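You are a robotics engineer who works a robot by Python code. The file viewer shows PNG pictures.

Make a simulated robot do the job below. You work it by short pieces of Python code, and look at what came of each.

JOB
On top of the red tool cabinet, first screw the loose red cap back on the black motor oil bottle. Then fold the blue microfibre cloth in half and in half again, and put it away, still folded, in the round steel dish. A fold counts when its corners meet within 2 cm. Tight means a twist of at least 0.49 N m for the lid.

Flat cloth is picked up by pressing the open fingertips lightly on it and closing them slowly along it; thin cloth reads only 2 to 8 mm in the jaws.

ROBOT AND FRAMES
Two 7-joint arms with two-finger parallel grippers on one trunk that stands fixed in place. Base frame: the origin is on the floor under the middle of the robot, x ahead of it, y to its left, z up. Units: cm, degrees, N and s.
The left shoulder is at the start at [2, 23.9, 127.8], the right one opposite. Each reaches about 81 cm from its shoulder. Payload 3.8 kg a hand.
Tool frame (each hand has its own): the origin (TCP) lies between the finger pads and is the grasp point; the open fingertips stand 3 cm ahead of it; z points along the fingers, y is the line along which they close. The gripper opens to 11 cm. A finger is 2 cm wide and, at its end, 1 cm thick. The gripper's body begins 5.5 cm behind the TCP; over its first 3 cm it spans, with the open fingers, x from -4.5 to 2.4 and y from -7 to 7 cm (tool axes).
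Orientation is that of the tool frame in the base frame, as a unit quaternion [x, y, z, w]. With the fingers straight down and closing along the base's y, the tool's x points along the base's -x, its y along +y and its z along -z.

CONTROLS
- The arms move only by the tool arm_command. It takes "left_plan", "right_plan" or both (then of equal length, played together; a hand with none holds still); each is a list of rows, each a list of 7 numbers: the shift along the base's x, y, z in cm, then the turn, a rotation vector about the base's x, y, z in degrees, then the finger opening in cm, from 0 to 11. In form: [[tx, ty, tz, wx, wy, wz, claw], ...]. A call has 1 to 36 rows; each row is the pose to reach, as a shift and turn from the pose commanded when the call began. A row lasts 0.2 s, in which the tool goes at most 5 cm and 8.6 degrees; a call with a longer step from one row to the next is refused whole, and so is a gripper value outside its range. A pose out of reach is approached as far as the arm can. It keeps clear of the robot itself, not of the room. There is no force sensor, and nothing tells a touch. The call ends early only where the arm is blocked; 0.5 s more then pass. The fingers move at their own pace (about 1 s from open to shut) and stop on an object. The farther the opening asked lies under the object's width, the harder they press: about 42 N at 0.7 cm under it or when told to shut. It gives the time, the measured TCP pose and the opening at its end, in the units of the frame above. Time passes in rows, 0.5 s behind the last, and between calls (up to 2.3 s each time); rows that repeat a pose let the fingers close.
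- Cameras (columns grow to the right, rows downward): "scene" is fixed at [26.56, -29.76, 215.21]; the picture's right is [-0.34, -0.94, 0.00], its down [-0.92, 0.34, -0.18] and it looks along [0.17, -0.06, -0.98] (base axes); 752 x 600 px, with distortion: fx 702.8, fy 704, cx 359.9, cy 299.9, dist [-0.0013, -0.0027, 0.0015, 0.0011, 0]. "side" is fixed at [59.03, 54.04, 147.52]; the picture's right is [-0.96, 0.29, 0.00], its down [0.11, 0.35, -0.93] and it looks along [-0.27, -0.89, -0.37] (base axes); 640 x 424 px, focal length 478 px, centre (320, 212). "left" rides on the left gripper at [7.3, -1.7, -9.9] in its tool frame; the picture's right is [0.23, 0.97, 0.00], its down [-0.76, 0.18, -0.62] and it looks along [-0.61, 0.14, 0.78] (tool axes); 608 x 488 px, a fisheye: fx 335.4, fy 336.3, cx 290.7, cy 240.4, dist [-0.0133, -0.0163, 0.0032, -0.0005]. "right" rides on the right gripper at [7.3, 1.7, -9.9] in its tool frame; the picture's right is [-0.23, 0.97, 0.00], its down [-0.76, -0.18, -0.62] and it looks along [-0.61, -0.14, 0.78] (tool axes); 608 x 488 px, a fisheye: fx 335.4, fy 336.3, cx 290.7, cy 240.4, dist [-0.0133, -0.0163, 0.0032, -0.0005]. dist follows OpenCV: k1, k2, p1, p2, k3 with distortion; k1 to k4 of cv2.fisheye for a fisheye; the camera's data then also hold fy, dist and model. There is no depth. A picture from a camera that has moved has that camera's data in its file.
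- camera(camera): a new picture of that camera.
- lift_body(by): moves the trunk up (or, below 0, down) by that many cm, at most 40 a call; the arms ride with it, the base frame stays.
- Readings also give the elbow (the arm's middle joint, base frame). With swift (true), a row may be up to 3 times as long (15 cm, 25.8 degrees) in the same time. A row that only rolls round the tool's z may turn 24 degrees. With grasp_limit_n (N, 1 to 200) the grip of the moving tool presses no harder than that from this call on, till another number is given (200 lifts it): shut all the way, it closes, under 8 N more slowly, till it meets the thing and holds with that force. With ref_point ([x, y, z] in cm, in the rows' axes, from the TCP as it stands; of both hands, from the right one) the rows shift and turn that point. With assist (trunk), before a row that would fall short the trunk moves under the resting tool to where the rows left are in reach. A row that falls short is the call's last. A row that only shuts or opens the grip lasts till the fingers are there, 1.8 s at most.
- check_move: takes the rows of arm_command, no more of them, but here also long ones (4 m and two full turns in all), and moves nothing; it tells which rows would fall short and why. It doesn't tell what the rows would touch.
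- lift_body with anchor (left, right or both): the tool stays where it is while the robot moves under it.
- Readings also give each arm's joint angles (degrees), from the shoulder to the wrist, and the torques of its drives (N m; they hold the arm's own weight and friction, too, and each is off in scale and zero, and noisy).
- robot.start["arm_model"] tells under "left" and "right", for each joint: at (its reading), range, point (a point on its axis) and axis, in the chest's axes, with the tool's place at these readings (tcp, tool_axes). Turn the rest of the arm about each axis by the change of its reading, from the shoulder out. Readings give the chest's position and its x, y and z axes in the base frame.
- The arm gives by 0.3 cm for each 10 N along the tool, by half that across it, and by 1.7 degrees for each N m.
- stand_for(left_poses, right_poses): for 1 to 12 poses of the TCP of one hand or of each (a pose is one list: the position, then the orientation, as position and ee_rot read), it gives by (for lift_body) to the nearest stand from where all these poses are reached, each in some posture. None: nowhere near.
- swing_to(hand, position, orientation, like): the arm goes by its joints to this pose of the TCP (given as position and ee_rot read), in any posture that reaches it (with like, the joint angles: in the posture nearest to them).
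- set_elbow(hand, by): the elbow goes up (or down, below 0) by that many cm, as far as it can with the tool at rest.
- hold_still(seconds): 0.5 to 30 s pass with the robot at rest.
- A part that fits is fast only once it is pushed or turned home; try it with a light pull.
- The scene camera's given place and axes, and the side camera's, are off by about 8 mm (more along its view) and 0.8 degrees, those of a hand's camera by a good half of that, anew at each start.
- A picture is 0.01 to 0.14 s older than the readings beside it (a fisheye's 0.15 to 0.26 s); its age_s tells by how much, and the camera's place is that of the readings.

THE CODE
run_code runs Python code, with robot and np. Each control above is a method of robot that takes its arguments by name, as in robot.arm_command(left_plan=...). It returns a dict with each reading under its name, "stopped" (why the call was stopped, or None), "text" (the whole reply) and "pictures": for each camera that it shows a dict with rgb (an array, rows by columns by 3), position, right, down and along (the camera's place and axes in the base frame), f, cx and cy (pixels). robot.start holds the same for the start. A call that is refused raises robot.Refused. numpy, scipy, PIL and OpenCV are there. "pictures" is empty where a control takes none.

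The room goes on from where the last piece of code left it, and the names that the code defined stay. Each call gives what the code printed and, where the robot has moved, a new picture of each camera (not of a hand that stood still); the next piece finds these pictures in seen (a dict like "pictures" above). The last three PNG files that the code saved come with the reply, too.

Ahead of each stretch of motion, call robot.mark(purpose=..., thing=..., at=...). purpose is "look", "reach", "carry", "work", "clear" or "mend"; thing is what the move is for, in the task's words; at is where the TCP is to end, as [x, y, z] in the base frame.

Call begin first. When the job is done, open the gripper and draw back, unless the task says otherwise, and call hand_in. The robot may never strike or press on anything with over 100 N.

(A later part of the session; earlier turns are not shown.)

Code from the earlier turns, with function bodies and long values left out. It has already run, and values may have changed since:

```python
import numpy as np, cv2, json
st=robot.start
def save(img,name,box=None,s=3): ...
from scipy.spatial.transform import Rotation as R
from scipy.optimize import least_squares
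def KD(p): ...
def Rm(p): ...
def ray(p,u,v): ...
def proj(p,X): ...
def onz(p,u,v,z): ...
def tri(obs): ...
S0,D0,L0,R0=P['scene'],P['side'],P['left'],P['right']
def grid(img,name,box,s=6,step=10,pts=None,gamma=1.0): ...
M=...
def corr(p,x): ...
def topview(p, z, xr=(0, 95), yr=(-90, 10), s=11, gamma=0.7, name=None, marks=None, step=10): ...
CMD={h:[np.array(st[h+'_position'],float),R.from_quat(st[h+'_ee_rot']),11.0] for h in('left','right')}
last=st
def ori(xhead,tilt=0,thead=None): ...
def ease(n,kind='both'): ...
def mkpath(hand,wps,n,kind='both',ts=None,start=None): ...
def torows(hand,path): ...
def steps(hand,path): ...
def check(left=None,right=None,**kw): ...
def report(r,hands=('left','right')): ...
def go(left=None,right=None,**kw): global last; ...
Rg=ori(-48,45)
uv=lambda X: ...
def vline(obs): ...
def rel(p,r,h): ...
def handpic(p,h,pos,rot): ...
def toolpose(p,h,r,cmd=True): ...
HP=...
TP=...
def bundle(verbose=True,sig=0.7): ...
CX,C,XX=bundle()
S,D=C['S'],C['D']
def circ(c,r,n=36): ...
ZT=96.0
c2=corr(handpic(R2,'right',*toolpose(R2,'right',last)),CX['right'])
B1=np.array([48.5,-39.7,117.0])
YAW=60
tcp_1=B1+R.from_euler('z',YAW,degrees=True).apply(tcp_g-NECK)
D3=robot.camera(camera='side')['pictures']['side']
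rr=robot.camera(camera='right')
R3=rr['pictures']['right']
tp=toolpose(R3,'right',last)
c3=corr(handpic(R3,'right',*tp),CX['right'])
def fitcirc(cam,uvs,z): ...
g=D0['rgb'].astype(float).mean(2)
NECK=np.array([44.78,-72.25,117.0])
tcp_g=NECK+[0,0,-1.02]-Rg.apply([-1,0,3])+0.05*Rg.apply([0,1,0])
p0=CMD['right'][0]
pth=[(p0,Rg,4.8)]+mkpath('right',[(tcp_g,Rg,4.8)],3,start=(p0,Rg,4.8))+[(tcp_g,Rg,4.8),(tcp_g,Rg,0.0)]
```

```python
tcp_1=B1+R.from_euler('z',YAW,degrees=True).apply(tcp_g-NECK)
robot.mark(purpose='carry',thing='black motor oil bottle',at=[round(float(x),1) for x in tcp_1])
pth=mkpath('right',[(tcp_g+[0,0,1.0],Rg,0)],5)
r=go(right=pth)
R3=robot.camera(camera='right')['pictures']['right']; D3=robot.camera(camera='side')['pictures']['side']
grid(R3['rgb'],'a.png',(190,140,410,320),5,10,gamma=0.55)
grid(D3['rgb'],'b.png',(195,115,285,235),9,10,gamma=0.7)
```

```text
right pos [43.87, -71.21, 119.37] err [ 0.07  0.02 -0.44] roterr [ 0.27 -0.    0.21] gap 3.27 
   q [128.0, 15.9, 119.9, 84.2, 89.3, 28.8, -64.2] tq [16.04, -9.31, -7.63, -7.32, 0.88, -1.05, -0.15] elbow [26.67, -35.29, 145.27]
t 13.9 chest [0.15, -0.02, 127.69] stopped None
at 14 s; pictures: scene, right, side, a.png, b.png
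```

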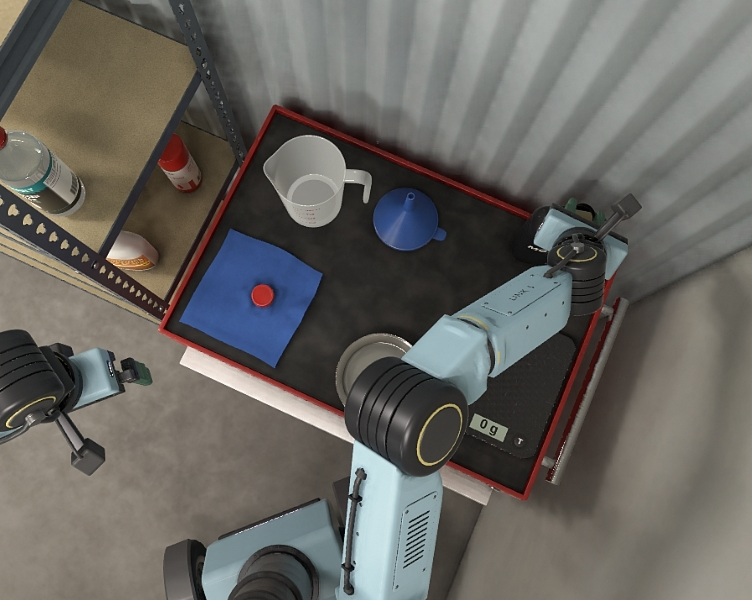

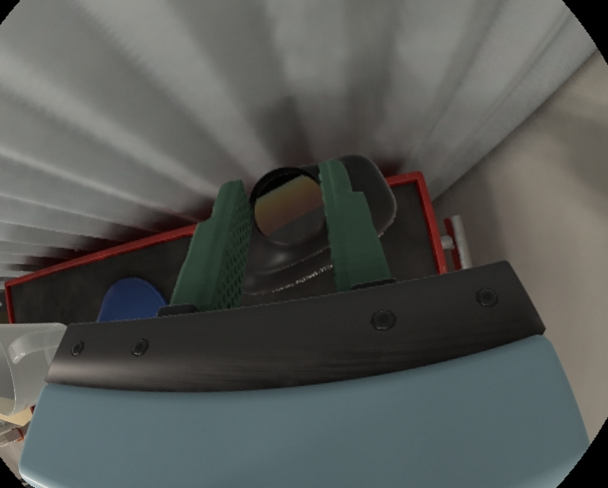

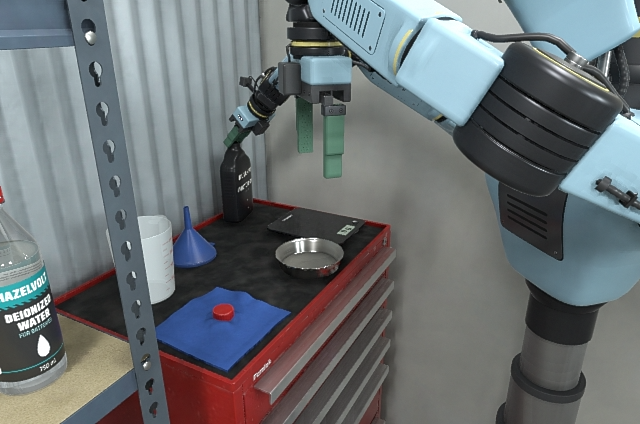

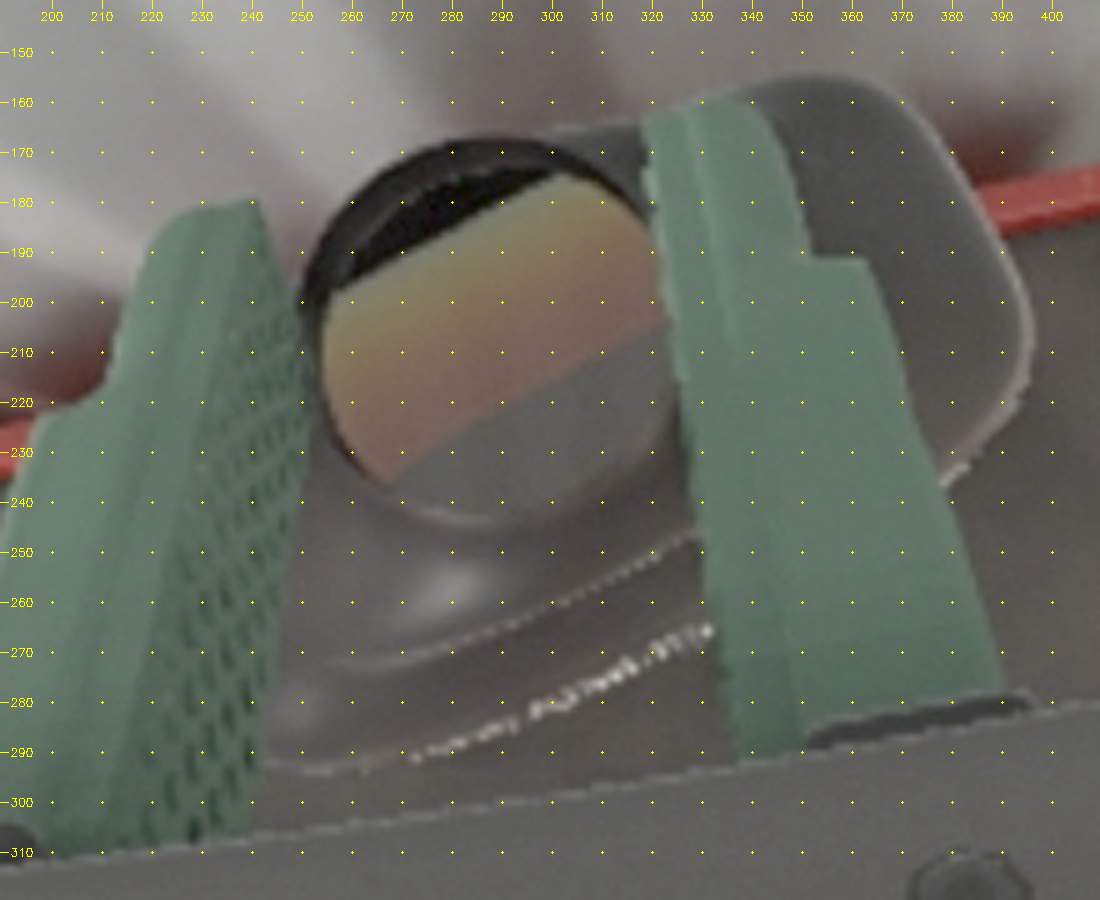

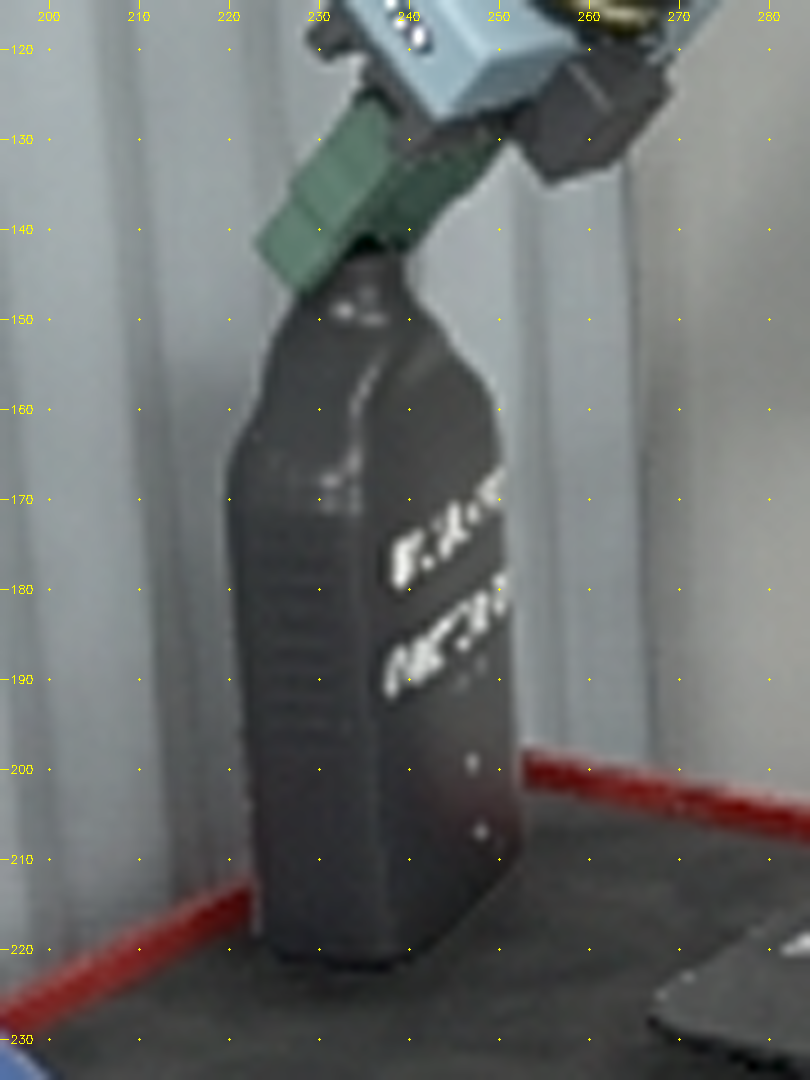

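```python
tp=toolpose(R3,'right',last,False); c3=corr(handpic(R3,'right',*tp),CX['right'])
a=onz(c3,272,291,109.1); b=onz(c3,331,265.5,109.1); hd=np.degrees(np.arctan2(*(a-b)[1::-1])); print('heading now',hd)
a=onz(C['R1'],279.5,227.3,108.65); b=onz(C['R1'],355,183,108.65); print('heading at start',np.degrees(np.arctan2(*(a-b)[1::-1])))
print(fitcirc(c3,[(250,200),(256,184),(270,171),(288,167),(305,171),(285,244),(268,238),(256,226),(310,236)],117.5),tp[0])
def rrect(c,hd,L=5.6,W=2.95,r=1.3):
    pts=[]
    for sx,sy,a0 in((1,1,0),(-1,1,90),(-1,-1,180),(1,-1,270)):
        for a in np.radians(np.linspace(a0,a0+90,5)): pts.append([sx*(L-r)+r*np.cos(a),sy*(W-r)+r*np.sin(a)])
    pts=np.array(pts); pts=np.vstack([np.linspace(pts[i],pts[(i+1)%20],4,endpoint=False) for i in range(20)])
    h=np.radians(hd); return np.array(c)[:2]+pts@np.array([[np.cos(h),np.sin(h)],[-np.sin(h),np.cos(h)]])
DISH=tri([(S,381,378.5),(D,309.3,253)])[0]; print('dish',DISH,np.linalg.norm(onz(S,335,378.5,DISH[2])-onz(S,427,378.5,DISH[2]))/2)
FUN=onz(S,405,218.5,ZT); print(FUN)
scale=np.array([onz(S,*q,97.9)[:2] for q in [(482,310),(487,305),(493,303.5),(568,337),(575,348),(535,453),(440,418),(440,405)]],np.float32)
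B1=np.array([48.6,-39.9,117.0]); YAW=123-hd
off=tcp_g-NECK
def bw(c,yaw,dz): 
    Z=R.from_euler('z',yaw,degrees=True); return (np.array([c[0],c[1],117+dz])+Z.apply(off),Z*Rg,0)
pth=mkpath('right',[bw((44.8,-69.5),3,2.0),bw((46.3,-58),24,2.1),bw((47.6,-46),YAW-10,2.1),bw(B1,YAW,1.2),bw(B1,YAW,-0.05)],26,ts=[0,.14,.40,.68,.88,1])
for p,r_,g in pth[::2]:
    yaw=(r_*Rg.inv()).as_rotvec(degrees=True)[2]; c=p-(r_*Rg.inv()).apply(off); o=rrect(c,hd+yaw)
    print(c,round(yaw),'dish %.1f funnel %.1f tab %.1f scale %.1f rim %.1f'%(np.linalg.norm(o-DISH[:2],axis=1).min()-7.6,np.linalg.norm(o-FUN[:2],axis=1).min()-5.9,np.linalg.norm(o-XX['ftab'][:2],axis=1).min()-1.2,min(-cv2.pointPolygonTest(scale,tuple(map(float,q)),True) for q in o),44.2-max(uv(q)[1] for q in o)))
r=check(right=pth)
```

```text
heading now 56.22054875043624
heading at start 62.15213584132982
(array([ 44.74, -72.32]), np.float64(1.6776016368740085), array([-0.  ,  0.02,  0.03, -0.01, -0.03,  0.03, -0.02, -0.04,  0.01])) [ 43.86 -71.24 119.42]
dish [ 33.88 -37.28  99.82] 7.558835229659073
[ 59.03 -51.55  96.  ]
[ 44.78 -72.13 118.1 ] 0 dish 23.7 funnel 13.5 tab 11.6 scale 8.9 rim 0.3
[ 44.77 -71.74 118.35] 1 dish 23.3 funnel 13.2 tab 11.3 scale 8.6 rim 0.6
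[ 44.78 -70.91 118.74] 2 dish 22.5 funnel 12.5 tab 10.6 scale 7.9 rim 1.1
[ 44.82 -69.19 119.01] 4 dish 20.9 funnel 11.0 tab 9.0 scale 6.6 rim 2.1
[ 45.27 -65.33 119.07] 12 dish 17.2 funnel 7.7 tab 5.6 scale 4.8 rim 4.0
[ 46.11 -59.47 119.1 ] 21 dish 12.2 funnel 4.0 tab 3.0 scale 3.7 rim 7.1
[ 46.81 -53.52 119.1 ] 36 dish 7.5 funnel 3.4 tab 3.1 scale 4.8 rim 10.2
[ 47.4  -47.82 119.1 ] 51 dish 3.8 funnel 1.6 tab 3.6 scale 8.5 rim 13.5
[ 48.04 -43.19 118.94] 60 dish 2.2 funnel 2.0 tab 7.6 scale 12.5 rim 16.3
[ 48.56 -40.17 118.4 ] 65 dish 2.2 funnel 3.8 tab 10.0 scale 15.3 rim 18.1
[ 48.6  -39.9  117.88] 67 dish 2.1 funnel 4.0 tab 10.2 scale 15.6 rim 18.3
[ 48.6 -39.9 117.4] 67 dish 2.1 funnel 4.0 tab 10.2 scale 15.6 rim 18.3
[ 48.6  -39.9  117.07] 67 dish 2.1 funnel 4.0 tab 10.2 scale 15.6 rim 18.3
right rows 26 max step 3.0 cm 7.8 deg
every row is in reach
at 14 s; pictures: scene, side
```

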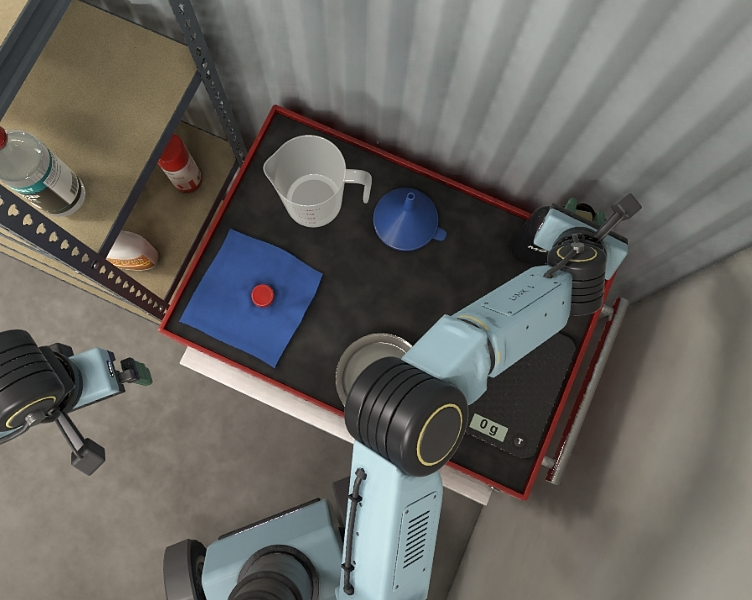

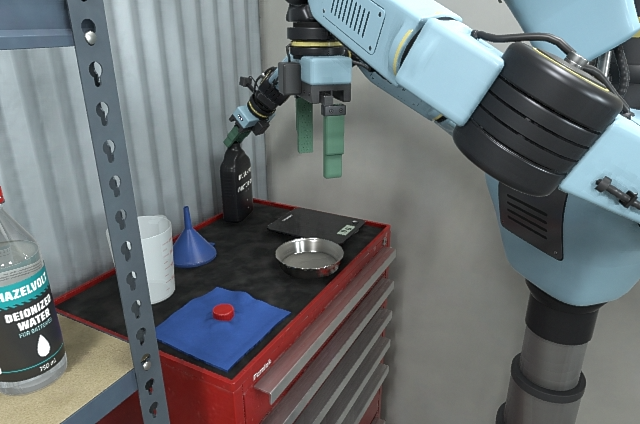

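```python
hL=np.array([np.cos(np.radians(-57)),np.sin(np.radians(-57)),0]); RL=ori(-57,72)
tcpL=np.array([B1[0],B1[1],105.8])-2.8*hL; zL=RL.apply([0,0,1])
lp_=mkpath('left',[(tcpL-10*zL,RL,9),(tcpL,RL,9)],34)
r=check(left=lp_)
if r['every row is in reach']:
    robot.mark(purpose='carry',thing='black motor oil bottle',at=[round(float(x),1) for x in pth[-1][0]])
    r=go(right=pth)
```

```text
left rows 34 max step 2.5 cm 7.8 deg
left hand would fall short: row 26, 27, 28, 29, 30, 31, 32, 33, 34 (row 26: joint 5 at its end (1 is at the shoulder); short by 1.6 cm and 4.0 degrees; no clear posture reaches the last pose from here; with assist the robot looks for a place from which the rows are in reach)
Traceback (most recent call last):
  File "code21", line 6, in <module>
    if r['every row is in reach']:
       ~^^^^^^^^^^^^^^^^^^^^^^^^^
KeyError: 'every row is in reach'
at 14 s; pictures: scene, side
```

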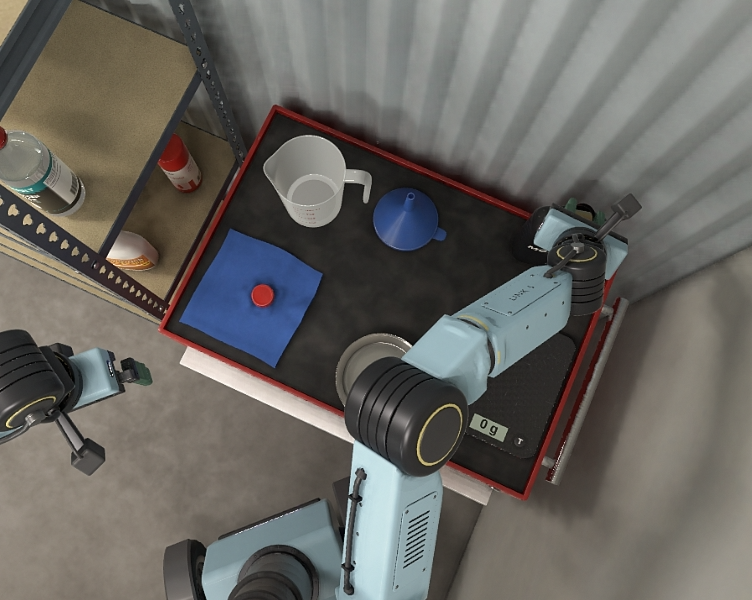

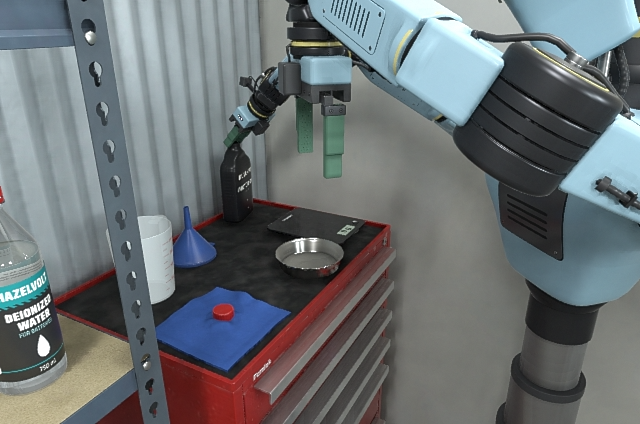

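```python
AM=st['arm_model']
def fk(h,q,chest=None):
    m=AM[h]; chest=np.array([-0.08,-0.02,127.72]) if chest is None else np.array(chest)
    Rc=np.eye(3); t=np.zeros(3); pts=[];axs=[]
    for i in range(7):
        a=np.array(m['axis'][i]); a=a/np.linalg.norm(a); p=np.array(m['point'][i])
        pts.append(Rc@p+t+chest); axs.append(Rc@a)
        Ri=cv2.Rodrigues(a*np.radians(q[i]-m['at'][i]))[0]
        t=Rc@(p-Ri@p)+t; Rc=Rc@Ri
    return Rc@np.array(m['tcp'])+t+chest,Rc@np.array(m['tool_axes']).T,np.array(pts),np.array(axs)
def ik(h,pos,rot,dz=0,seeds=None,margin=2,n=6,rng=np.random.default_rng(0)):
    rg=np.array(AM[h]['range']); lo,hi=rg[:,0]+margin,rg[:,1]-margin; lo[3]=15; Rt=rot.as_matrix(); ch=[-0.08,-0.02,127.72+dz]; out=[]
    def f(q):
        p,Rr_,_,_=fk(h,q,ch); return np.r_[p-pos,np.degrees(cv2.Rodrigues(Rr_@Rt.T)[0].ravel())*0.5]
    for q0 in (seeds or [])+[rng.uniform(lo,hi) for _ in range(n)]:
        s=least_squares(f,np.clip(q0,lo+.1,hi-.1),bounds=(lo,hi),max_nfev=40,xtol=1e-4,ftol=1e-4); out.append((round(float(np.linalg.norm(s.fun)),2),s.x))
        if out[-1][0]<0.05: break
    return min(out,key=lambda o:o[0])
print(fk('right',last['right_joint angles'],last['chest position'])[0],last['right_position'])
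q0=[[80,-15,-80,50,-90,30,0],[80,-15,-80,50,90,-30,0]]
for c in [(48.6,-39.9),(47.5,-35),(46,-32.5),(44,-30)]:
  for head in(-60,-70,-80):
    row=[]
    for tilt,dz in((72,0),(72,-10),(85,-10),(85,-20),(60,-10)):
        h_=np.array([np.cos(np.radians(head)),np.sin(np.radians(head)),0])
        e,q=ik('left',np.array([*c,106])-3.3*h_,ori(head,tilt),dz,q0,n=0); row.append(e)
    print(c,head,row,q)
```

```text
[ 44.01 -71.12 119.42] [43.87, -71.21, 119.37]
(48.6, -39.9) -60 [2.69, 1.85, 1.58, 1.14, 3.17] [  85.81  -21.    -90.03   60.56 -127.65   33.81   39.38]
(48.6, -39.9) -70 [2.35, 1.99, 0.82, 0.36, 2.72] [  86.16  -21.    -89.99   55.08 -105.14   28.12   13.01]
(48.6, -39.9) -80 [2.99, 1.84, 1.41, 0.88, 3.12] [ 86.38 -21.   -90.    49.57 -77.82  28.22 -18.29]
(47.5, -35) -60 [0.0, 0.0, 0.0, 0.0, 0.0] [  94.8   -18.04 -100.25   67.01 -124.6    30.72   51.71]
(47.5, -35) -70 [0.0, 0.0, 0.0, 0.0, 0.0] [  87.06  -15.9   -90.45   62.87 -107.96   30.21   17.72]
(47.5, -35) -80 [0.0, 0.0, 0.0, 0.0, 0.0] [  99.39  -18.84 -110.72   54.99  140.37  -18.89  147.14]
(46, -32.5) -60 [0.1, 0.0, 0.12, 0.0, 0.0] [  94.86  -12.56  -99.37   77.4  -131.34   34.23   58.39]
(46, -32.5) -70 [0.0, 0.0, 0.0, 0.0, 0.0] [  80.05  -10.48  -82.02   73.76 -120.21   38.56   20.77]
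(46, -32.5) -80 [0.0, 0.06, 0.0, 0.0, 0.0] [ 79.8  -10.65 -80.13  67.13 -98.26  36.95  -6.46]
(44, -30) -60 [0.46, 0.0, 0.04, 0.26, 0.0] [  98.16   -8.23 -101.99   87.48 -136.77   35.8    68.42]
(44, -30) -70 [0.0, 0.0, 0.0, 0.0, 0.0] [  76.31   -5.68  -78.91   84.24 -126.71   43.9    24.74]
(44, -30) -80 [0.0, 0.0, 0.0, 0.0, 0.0] [ 110.04  -10.22 -119.1    78.46  150.46   -5.21  146.72]
at 14 s; pictures: none, as the robot has not moved
```

```python
def hv(a): return np.array([np.cos(np.radians(a)),np.sin(np.radians(a)),0])
for c,head,tilt in [((47,-34.2),-58,65),((47,-34.2),-62,65),((47,-34.2),-58,55),((46.3,-33),-56,62),((47.3,-35.5),-62,65)]:
    RL=ori(head,tilt); zL=RL.apply([0,0,1]); t=np.array([*c,106.5])-3.0*hv(head)
    lp_=mkpath('left',[(t-9*zL,RL,9),(t,RL,9)],34)
    o=rrect(c,head+180); n_=np.array([0.728,0.686])
    print(c,head,tilt,'dish %.1f cloth %.1f'%(np.linalg.norm(o-DISH[:2],axis=1).min()-7.6,((np.array([54.6,-34.4])-o)@n_).min()),ik('left',t,RL,0,q0,n=0))
    print('   ',robot.check_move(left_plan=torows('left',lp_))['text'])
```

```text
(47, -34.2) -58 65 dish 2.2 cloth 1.7 (0.0, array([  89.93,  -20.82, -116.81,   66.81, -161.89,   24.68,   94.65]))
    every row is in reach
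(47, -34.2) -62 65 dish 2.5 cloth 1.4 (0.0, array([  77.61,  -15.85, -100.46,   65.79, -151.09,   24.64,   59.74]))
    every row is in reach
(47, -34.2) -58 55 dish 2.2 cloth 1.7 (0.0, array([  79.55,  -19.36,  -97.69,   62.76, -134.02,   35.43,   46.81]))
    every row is in reach
(46.3, -33) -56 62 dish 2.2 cloth 1.5 (0.0, array([  92.79,  -20.03, -117.4 ,   71.33, -155.77,   28.41,   93.  ]))
    every row is in reach
(47.3, -35.5) -62 65 dish 2.1 cloth 2.1 (0.19, array([  78.01,  -18.86, -101.1 ,   60.78, -147.24,   22.69,   56.98]))
    every row is in reach
at 14 s; pictures: scene, side
```

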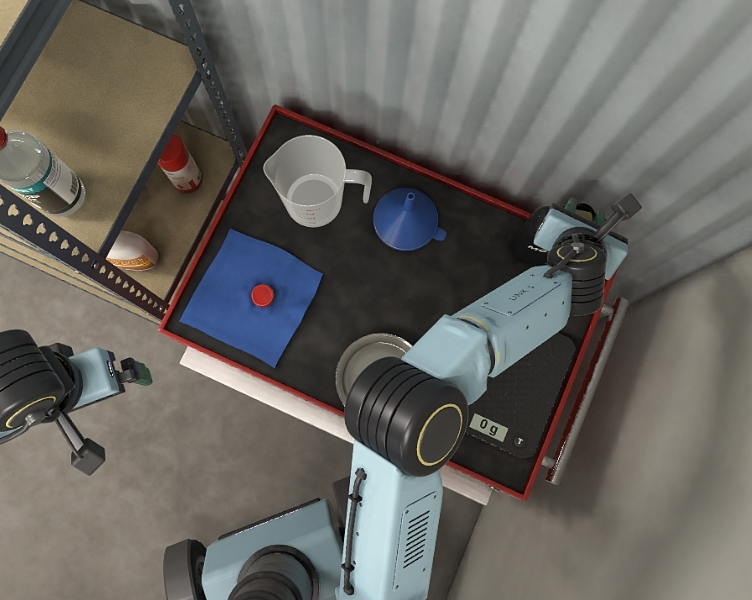

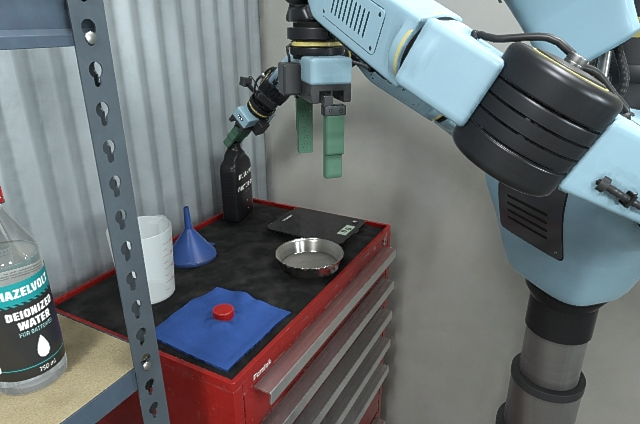

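```python
B1=np.array([47.0,-34.2,117.0]); YAW=120-hd
pth=mkpath('right',[bw((44.8,-69.5),3,2.0),bw((46.2,-58),21,2.2),bw((47.3,-46),43,2.2),bw((47.6,-38),YAW-5,2.0),bw(B1,YAW,1.1),bw(B1,YAW,-0.05)],30,ts=[0,.13,.35,.57,.75,.89,1])
mins=[]
for p,r_,g in pth:
    yaw=(r_*Rg.inv()).as_rotvec(degrees=True)[2]; c=p-(r_*Rg.inv()).apply(off); o=rrect(c,hd+yaw)
    mins.append((np.linalg.norm(o-DISH[:2],axis=1).min()-7.6,np.linalg.norm(o-FUN[:2],axis=1).min()-5.9,np.linalg.norm(o-XX['ftab'][:2],axis=1).min()-1.2,min(-cv2.pointPolygonTest(scale,tuple(map(float,q)),True) for q in o),((np.array([54.6,-34.4])-o)@n_).min()))
print(np.min(mins,0),steps('right',pth))
txt=robot.check_move(right_plan=torows('right',pth))['text']; print(txt)
if txt.startswith('every') and np.min(mins)>1.2:
    robot.mark(purpose='carry',thing='black motor oil bottle',at=[round(float(x),1) for x in pth[-1][0]])
    r=go(right=pth)
```

```text
[1.78 2.4  2.92 3.52 1.51] (np.float64(3.11490604730339), np.float64(5.8150963323513505))
every row is in reach
right pos [45.74, -34.66, 118.95] err [ 0.09 -0.03  0.19] roterr [-0.19  0.13 -0.05] gap 3.27 
   q [145.2, -11.8, 141.0, 124.3, 105.5, 54.2, -123.8] tq [11.46, -1.8, -4.13, -3.78, 0.51, 0.45, -0.16] elbow [21.95, -19.03, 152.61]
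t 20.3 chest [-0.05, -0.02, 127.89] stopped None
at 20 s; pictures: scene, right, side
```

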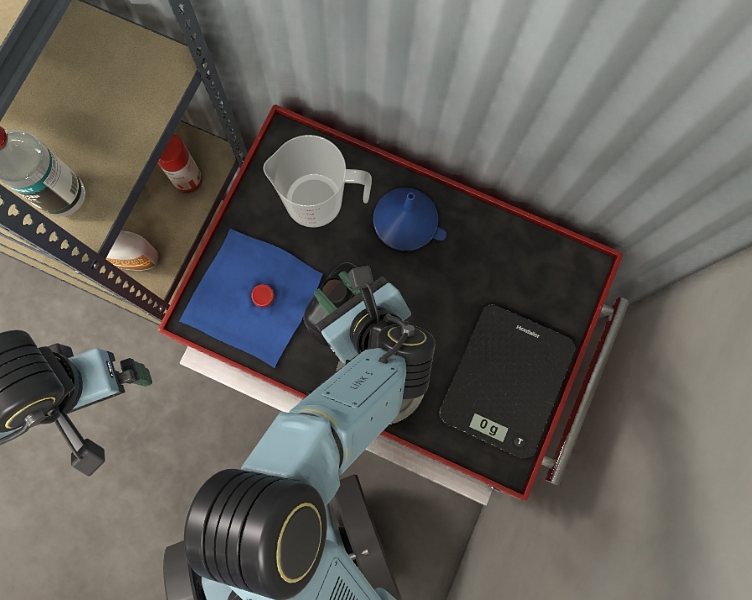

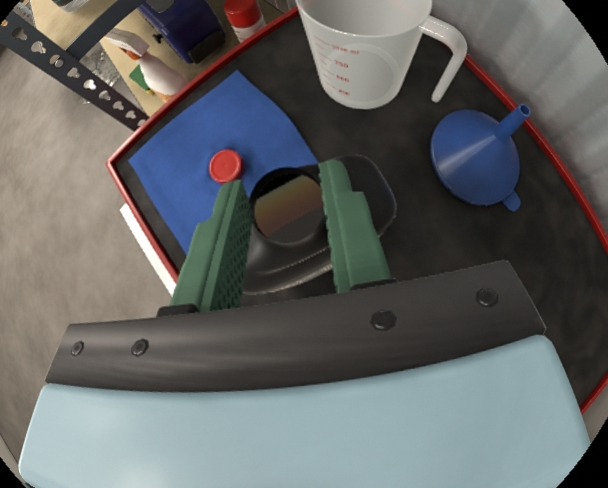

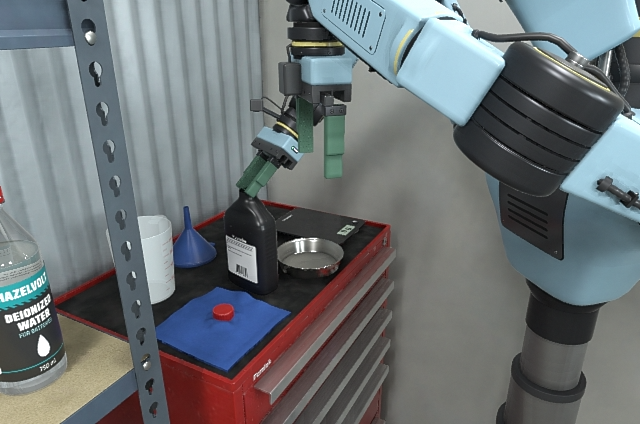

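```python
R4=seen['right']; D4=seen['side']; S4=seen['scene']
HP['R4']=(R4,'right',*toolpose(R4,'right',last,False))
grid(R4['rgb'],'a.png',(95,55,335,255),5,10,gamma=0.8)
grid(R4['rgb'],'b.png',(400,60,560,230),6,10,gamma=0.8)
grid(D4['rgb'],'c.png',(200,130,310,330),6,10,gamma=0.7)
```

```text
at 20 s; pictures: a.png, b.png, c.png
```

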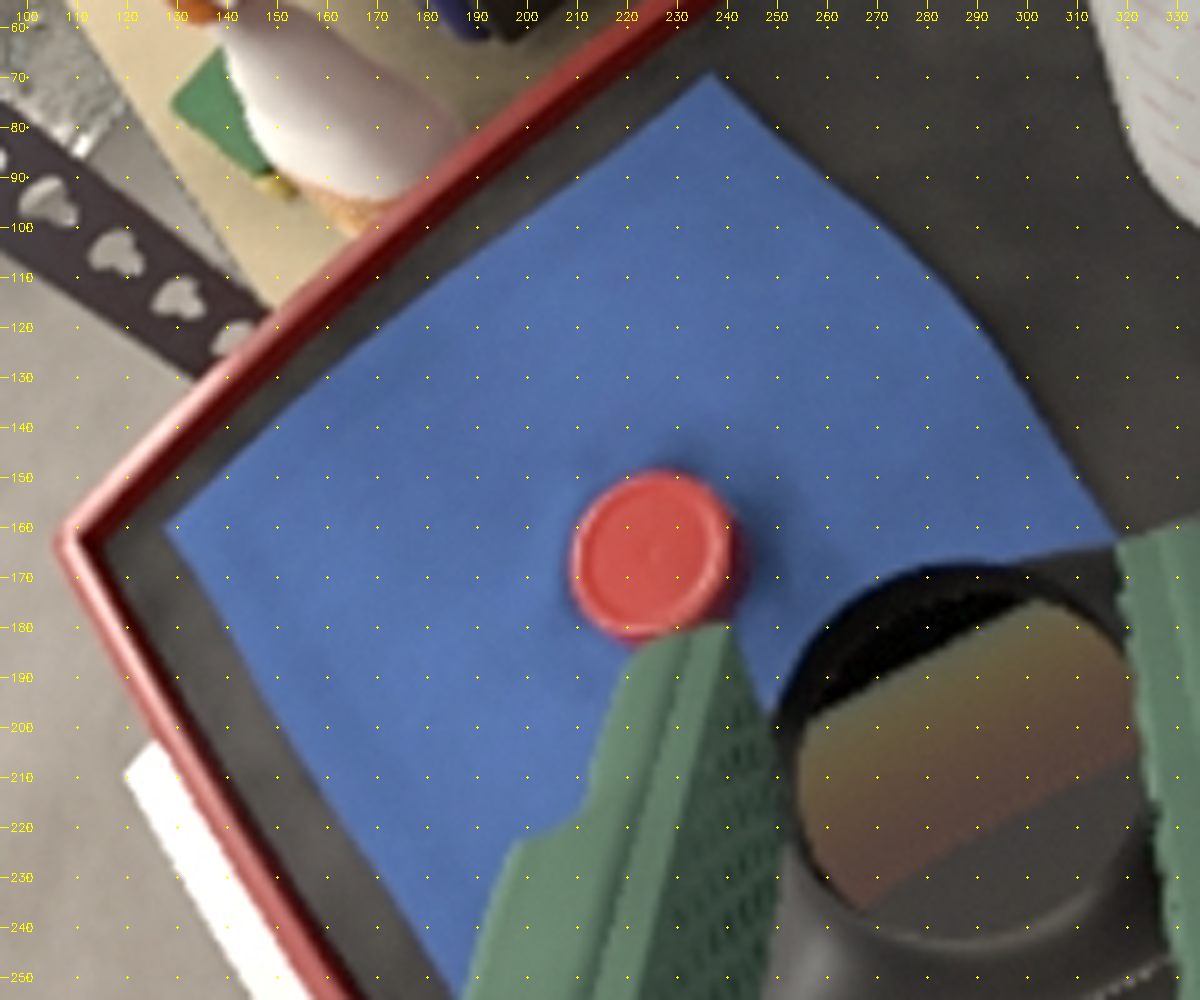

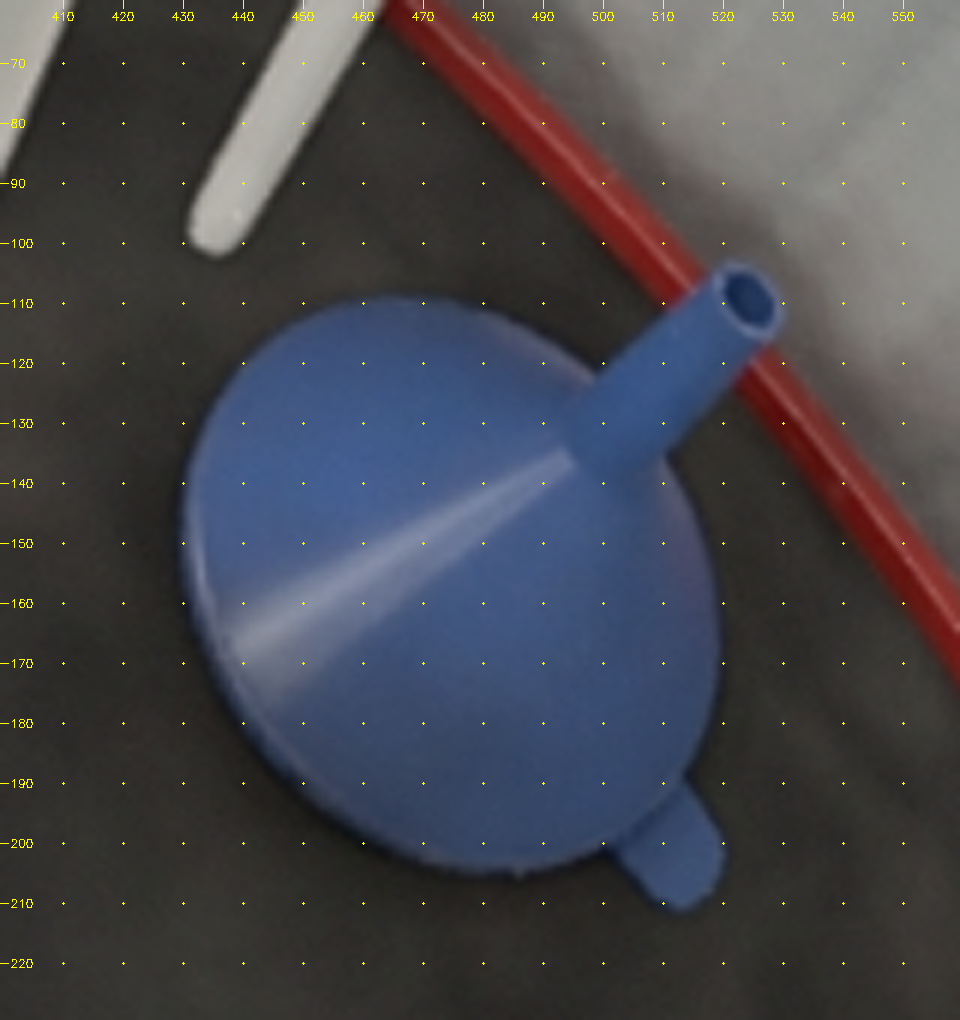

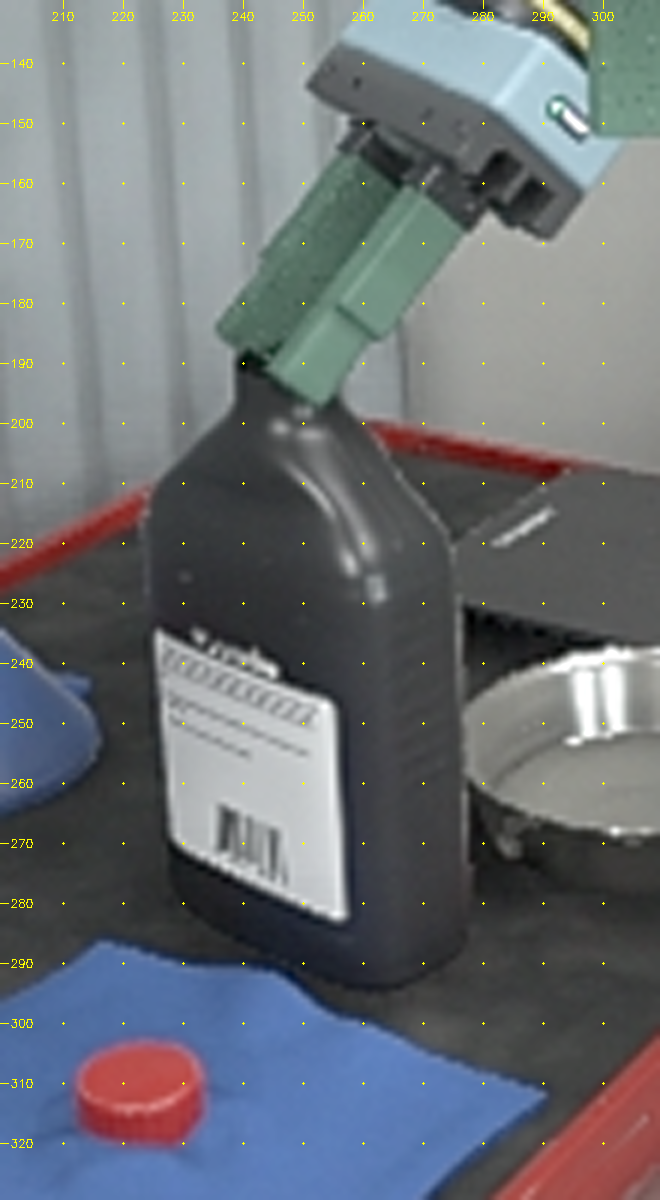

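```python
M['cap']['R4']=(224.7,165.3); M['cl_nl']['R4']=(127,160); M['cl_fl']=dict(S=(229.8,227.7),R4=(237,68.5)); M['rim_nl']['R4']=(108,162.5)
M['funnel']['R4']=(524.3,109.6); M['ftab']['R4']=(512.5,202)
TP+=[('D','R4',[1,1.65,3],(235.3,184)),('D','R4',[-1,-2.4,3],(253,197.7))]
CX,C,XX=bundle(); S,D=C['S'],C['D']
CAP=XX['cap']
print('cap radius',fitcirc(C['R4'],[(208.5,167),(213,155),(226,148.5),(238,154),(241,164),(235,177),(221,182),(211,177)],CAP[2]))
print('neck',fitcirc(C['R4'],[(250,200),(256,184),(270,171),(288,167),(305,171),(285,244),(268,239),(256,226),(310,237)],117.0))
grid(D4['rgb'],'a.png',(200,292,246,330),22,10,pts=proj(D,np.vstack([circ(CAP,1.87,24),circ(CAP-[0,0,1.6],1.87,24)])))
```

```text
scene [ 0.05 -0.27 -0.46 -0.3  -0.49 -0.24]
side [ 0.14 -0.21 -0.12  0.42  0.12 -0.16]
left [-0.33  0.2   0.66 -0.24  0.75  0.35]
right [ 0.28 -0.04  0.12  0.36 -0.07  0.13]
L [ 0.01 -0.02 -0.02 -0.12  0.04  0.04]
R [-0.02  0.   -0.   -0.02  0.05  0.1 ]
R1 [ 0.03  0.07 -0.02  0.16 -0.07 -0.14]
R4 [-0.02 -0.04  0.02 -0.06  0.01 -0.01]
cl_nl [55.54 -8.25 96.36] sd [0.13 0.13 0.17] {'S': 0.3, 'D': 0.3, 'L': 0.3, 'R4': 0.4}
cl_nr [ 42.13 -21.06  96.33] sd [0.12 0.13 0.2 ] {'S': 0.4, 'D': 0.3, 'L': 0.2}
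cl_fr [ 54.65 -34.35  96.6 ] sd [0.13 0.12 0.19] {'S': 0.3, 'D': 0.2, 'L': 0.1, 'R': 0.5}
cap [ 54.46 -23.28  97.98] sd [0.11 0.1  0.16] {'S': 0.1, 'D': 0.2, 'L': 0.3, 'R4': 0.1}
rim_nl [55.13 -5.07 96.8 ] sd [0.13 0.13 0.17] {'S': 0.4, 'D': 0.4, 'L': 0.4, 'R4': 0.3}
rim_nr [  8.08 -52.31  97.03] sd [0.13 0.15 0.29] {'D': 0.2, 'R': 0.1}
T [ 16.57 -54.97  98.04] sd [0.11 0.13 0.26] {'S': 0.3, 'D': 0.0, 'R': 0.3}
d1 [ 23.45 -49.68  97.89] sd [0.11 0.13 0.24] {'S': 0.6, 'D': 0.4, 'R': 0.6}
d2 [ 19.14 -54.07  97.87] sd [0.11 0.13 0.25] {'S': 0.3, 'D': 0.2, 'R': 0.3}
d3 [ 17.32 -52.42  97.92] sd [0.11 0.13 0.25] {'S': 0.1, 'D': 0.1, 'R': 0.1}
d4 [ 21.67 -48.05  97.78] sd [0.11 0.12 0.24] {'S': 0.3, 'D': 0.7, 'R': 0.4}
logo [ 32.86 -63.47  97.79] sd [0.13 0.15 0.25] {'S': 0.5, 'D': 0.4, 'R': 0.3}
funnel [ 58.97 -51.46 108.24] sd [0.11 0.1  0.15] {'S': 0.2, 'D': 0.9, 'R1': 0.8, 'R4': 0.3}
mouth [ 44.8  -72.25 116.92] sd [0.11 0.11 0.22] {'S': 0.5, 'D': 0.5, 'R1': 0.2}
ftab [ 54.08 -56.15  96.18] sd [0.13 0.13 0.22] {'S': 1.3, 'D': 0.6, 'R': 0.2, 'L': 0.4, 'R4': 0.4}
rim_fr [ 40.01 -85.38  94.3 ] sd [0.29 1.5  3.31] {'S': 0.5, 'R1': 0.4}
rim_fl [ 86.98 -36.86  96.41] sd [0.31 0.17 0.39] {'S': 0.5, 'R1': 0.5}
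K [ 44.35 -67.37 108.58] sd [0.1  0.1  0.18] {'S': 0.4, 'D': 0.4, 'R': 0.4, 'R1': 0.4}
Mm [ 44.63 -67.01 105.4 ] sd [0.1 0.1 0.2] {'S': 0.6, 'D': 0.6, 'R': 0.9, 'R1': 0.6}
cl_fl [ 68.15 -21.86  96.48] sd [0.25 0.17 0.41] {'S': 0.2, 'R4': 0.2}
[(0.2, -0.8), (0.4, 0.7), (-0.1, -0.4), (-0.7, 0.8), (0.4, 0.4), (-0.2, 0.5), (-0.2, -1.1), (-0.1, 0.5), (0.2, -0.2), (0.4, -0.4), (0.3, -1.2), (1.2, 0.5), (-1.2, -0.1), (1.1, -0.7), (0.8, -0.7), (-0.1, -0.0), (-0.1, -0.1), (1.3, 1.5), (-0.5, -0.7)]
cap radius (array([ 54.48, -23.24]), np.float64(1.9325175660841365), array([-0.04,  0.01,  0.02, -0.01, -0.01,  0.01, -0.01,  0.03]))
neck (array([ 47.15, -34.34]), np.float64(1.7029339361680866), array([-0.  ,  0.02,  0.04, -0.01, -0.04,  0.01,  0.  , -0.05,  0.02]))
at 20 s; pictures: a.png
```

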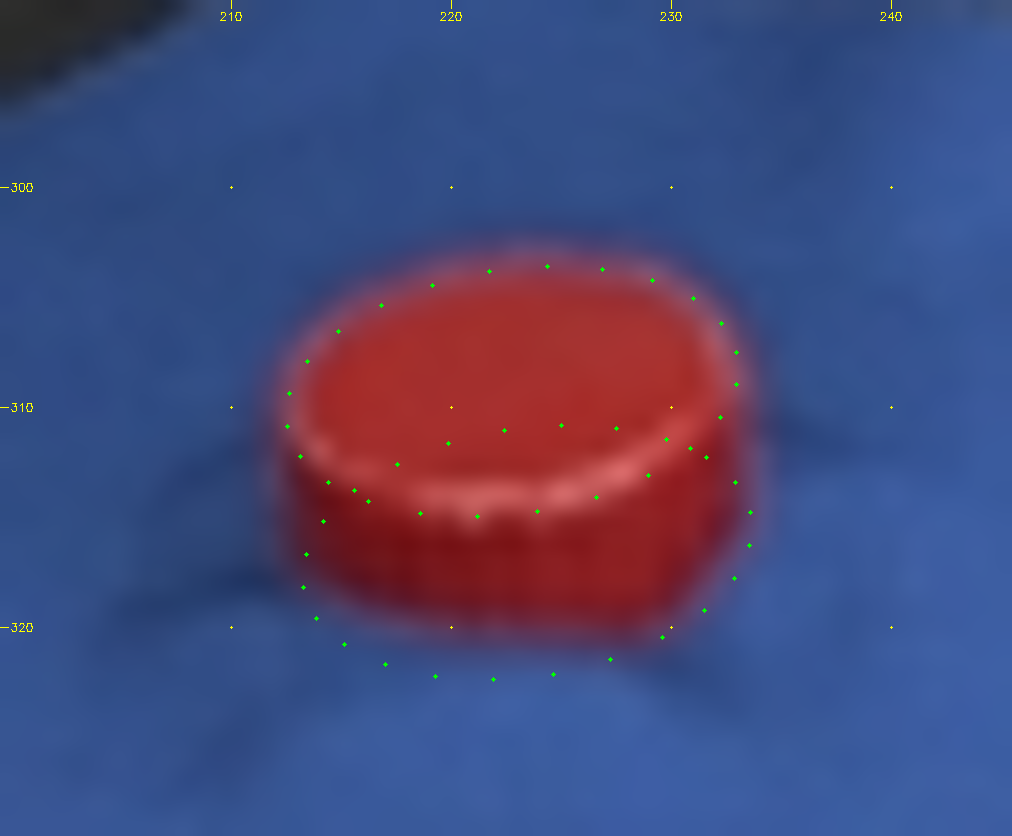

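```python
CAP=np.array([54.47,-23.26,98.0]); N1=np.array([47.13,-34.32,116.95])
p0,r0,_=CMD['right']; RC=ori(55)
tcp_c=np.array([CAP[0],CAP[1],97.03+3])
rel_=[(p0,r0,5.6)]
pth=mkpath('right',[(p0+[0,0,3.2],r0,5.6),([51.5,-27.8,122.5],ori(36,18),5.6),([54.6,-23.1,114],ori(52,2),5.6),(tcp_c+[0,0,3.5],RC,5.6)],22,ts=[0,.17,.46,.73,1],start=rel_[-1])
# clearance of hand points to the bottle
handpts=np.array([[x,y,3] for x in(-1,1) for y in(-3.8,-2.8,2.8,3.8)]+[[x,y,z] for x in(-1,1) for y in(-4.3,4.3) for z in (0,-3)]+[[x,y,z] for x in(-2.4,2.4) for y in(-5.6,0,5.6) for z in(-5.5,-9)]+[[-4.5,y,z] for y in(-3,3) for z in(-5.5,-9)]+[[x,y,-8] for x in(5,9.5) for y in(-1,4)])
def bottle_clear(Pw,c,hd_):
    d=Pw-np.array([c[0],c[1],0]); h=np.radians(hd_); a=d[:,0]*np.cos(h)+d[:,1]*np.sin(h); b=-d[:,0]*np.sin(h)+d[:,1]*np.cos(h); z=Pw[:,2]
    body=np.linalg.norm(np.maximum(np.stack([abs(a)-5.6,abs(b)-2.95,z-112.5],1),0),axis=1)
    sh=np.linalg.norm(np.maximum(np.stack([abs(a)-3.5,abs(b)-2.5,z-115.2],1),0),axis=1)
    nk=np.linalg.norm(np.maximum(np.stack([np.hypot(a,b)-1.7,z-117],1),0),axis=1)
    return np.minimum(np.minimum(body,sh),nk).min()
print([round(float(bottle_clear(p+r_.apply(handpts),N1,120)),1) for p,r_,g in pth],steps('right',rel_+pth))
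txt=robot.check_move(right_plan=torows('right',rel_+pth+[(tcp_c,RC,5.6)]))['text']; print(txt)
```

```text
[1.0, 1.0, 1.0, 1.2, 1.8, 2.3, 2.3, 2.3, 3.1, 5.2, 6.9, 7.6, 7.6, 6.9, 5.8, 4.8, 4.0, 3.9, 3.8, 3.8, 3.8, 3.8] (np.float64(3.5172882971076214), np.float64(8.852257248795853))
right hand would fall short: row 14, 15, 16, 17, 18, 19, 20, 21, 22, 23, 24 (row 14: the arm would meet the robot's body; short by 2.3 cm and 4.0 degrees; another posture of the arm reaches the last pose; with assist the robot looks for a place from which the rows are in reach)
at 20 s; pictures: scene, side
```

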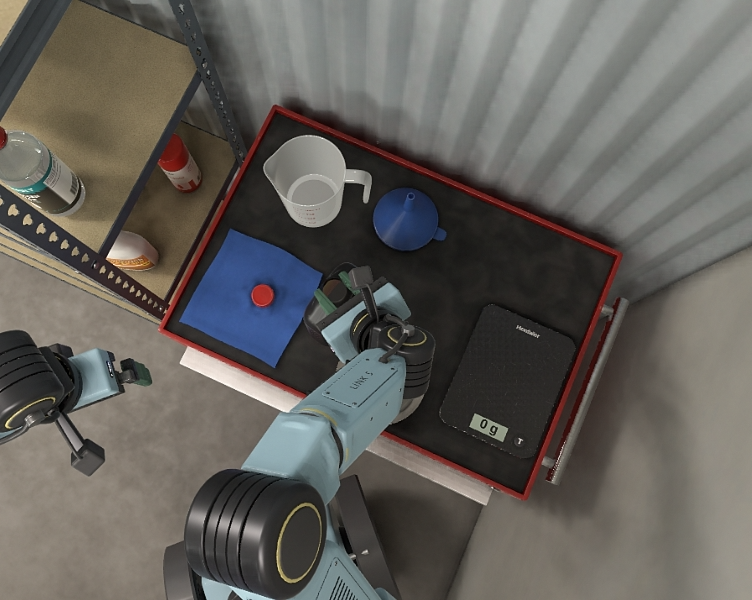

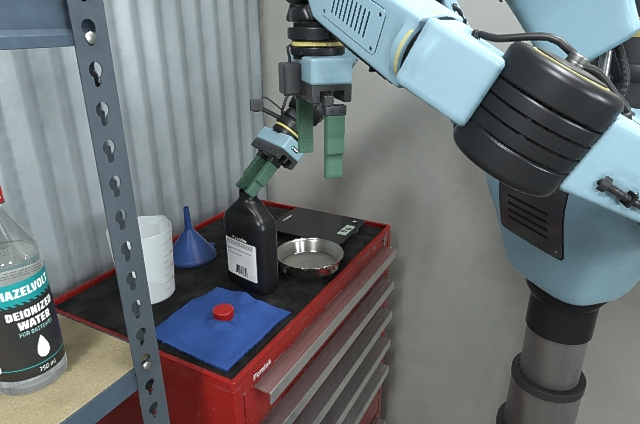

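```python
RL=ori(-60,65); zL=RL.apply([0,0,1]); tcpL=np.array([N1[0],N1[1],105.7])-3.0*hv(-60)
pr=rel_+mkpath('right',[(p0+[0,0,3.2],r0,5.6),([51.5,-27.8,122.5],ori(36,18),5.6),([54.6,-23.1,114],ori(52,2),5.6),(tcp_c+[0,0,3.5],RC,5.6)],28,ts=[0,.17,.46,.73,1],start=rel_[-1])
for W in ([33,-9,113],[30,-3,115],[33,5,120]):
    pl=mkpath('left',[(W,RL,9)],29)
    print(W,steps('left',pl),robot.check_move(right_plan=torows('right',pr+[(tcp_c,RC,5.6)]),left_plan=torows('left',pl+pl[-1:]))['text'])
def track(h,path,q,dz=0,w=None):
    """minimum-norm tracking of a path with my model"""
    q=np.array(q,float); ch=[-0.08,-0.02,127.72+dz]; out=[]; rg=np.array(AM[h]['range'])
    for p,r_,g in path:
        for _ in range(12):
            P_,Rr_,pts,axs=fk(h,q,ch); e=np.r_[p-P_,cv2.Rodrigues(r_.as_matrix()@Rr_.T)[0].ravel()*30]
            J=np.vstack([np.cross(axs,P_-pts).T,axs.T*30]); dq=np.degrees(J.T@np.linalg.solve(J@J.T+0.5*np.eye(6),e))
            q=np.clip(q+dq,rg[:,0],rg[:,1])
        out.append((q.copy(),pts[3].copy(),np.linalg.norm(e)))
    return out
for q,el,e in track('right',pr,last['right_joint angles'])[::3]: print(q.round(),el,round(e,2))
```

```text
[33, -9, 113] (np.float64(1.4165651512781638), np.float64(7.845286769050285)) right hand would fall short: row 17, 18, 19, 20, 21, 22, 23, 24, 25, 26, 27, 28, 29, 30 (row 17: the arm would meet the robot's body; short by 0.8 cm and 1.0 degrees; another posture of the arm reaches the last pose; with assist the robot looks for a place from which the rows are in reach)
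[30, -3, 115] (np.float64(1.341431721998176), np.float64(7.845286769050285)) left hand would fall short: row 25, 26, 27, 28, 29, 30 (row 25: joint 4 at its end (1 is at the shoulder); short by 0.6 cm and 3.0 degrees; the last pose is in reach with the trunk moved by 10.0 cm; with assist the robot looks for a place from which the rows are in reach)
right hand would fall short: row 17, 18, 19, 20, 21, 22, 23, 24, 25, 26, 27, 28, 29, 30 (row 17: the arm would meet the robot's body; short by 0.8 cm and 1.0 degrees; another posture of the arm reaches the last pose; with assist the robot looks for a place from which the rows are in reach)
[33, 5, 120] (np.float64(1.0879683463383847), np.float64(7.845286769050285)) left hand would fall short: row 25, 26, 27, 28, 29, 30 (row 25: joint 4 at its end (1 is at the shoulder); short by 0.4 cm and 3.0 degrees; the last pose is in reach with the trunk moved by -10.0 cm; with assist the robot looks for a place from which the rows are in reach)
right hand would fall short: row 17, 18, 19, 20, 21, 22, 23, 24, 25, 26, 27, 28, 29, 30 (row 17: the arm would meet the robot's body; short by 0.8 cm and 1.0 degrees; another posture of the arm reaches the last pose; with assist the robot looks for a place from which the rows are in reach)
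[ 145.  -12.  141.  124.  106.   54. -124.] [ 22.08 -19.22 152.62] 0.0
[ 146.  -12.  141.  124.  104.   54. -122.] [ 21.59 -18.99 152.97] 0.0
[ 148.  -13.  140.  123.  101.   54. -119.] [ 20.72 -18.59 153.54] 0.0
[ 148.  -14.  139.  120.   92.   55. -113.] [ 20.42 -17.87 153.6 ] 0.0
[142. -20. 139. 103.  72.  61. -93.] [ 22.66 -14.46 150.72] 0.0
[134. -23. 140.  85.  58.  68. -82.] [ 25.53 -13.05 147.04] 0.29
[125. -23. 145.  76.  48.  66. -80.] [ 28.3  -12.87 142.9 ] 0.24
[120. -23. 146.  76.  48.  61. -82.] [ 29.48 -12.86 140.63] 0.0
[116. -23. 147.  76.  49.  57. -82.] [ 30.29 -13.04 138.91] 0.0
[114. -22. 147.  75.  49.  56. -83.] [ 30.69 -13.15 137.96] 0.0
at 20 s; pictures: scene, side
```

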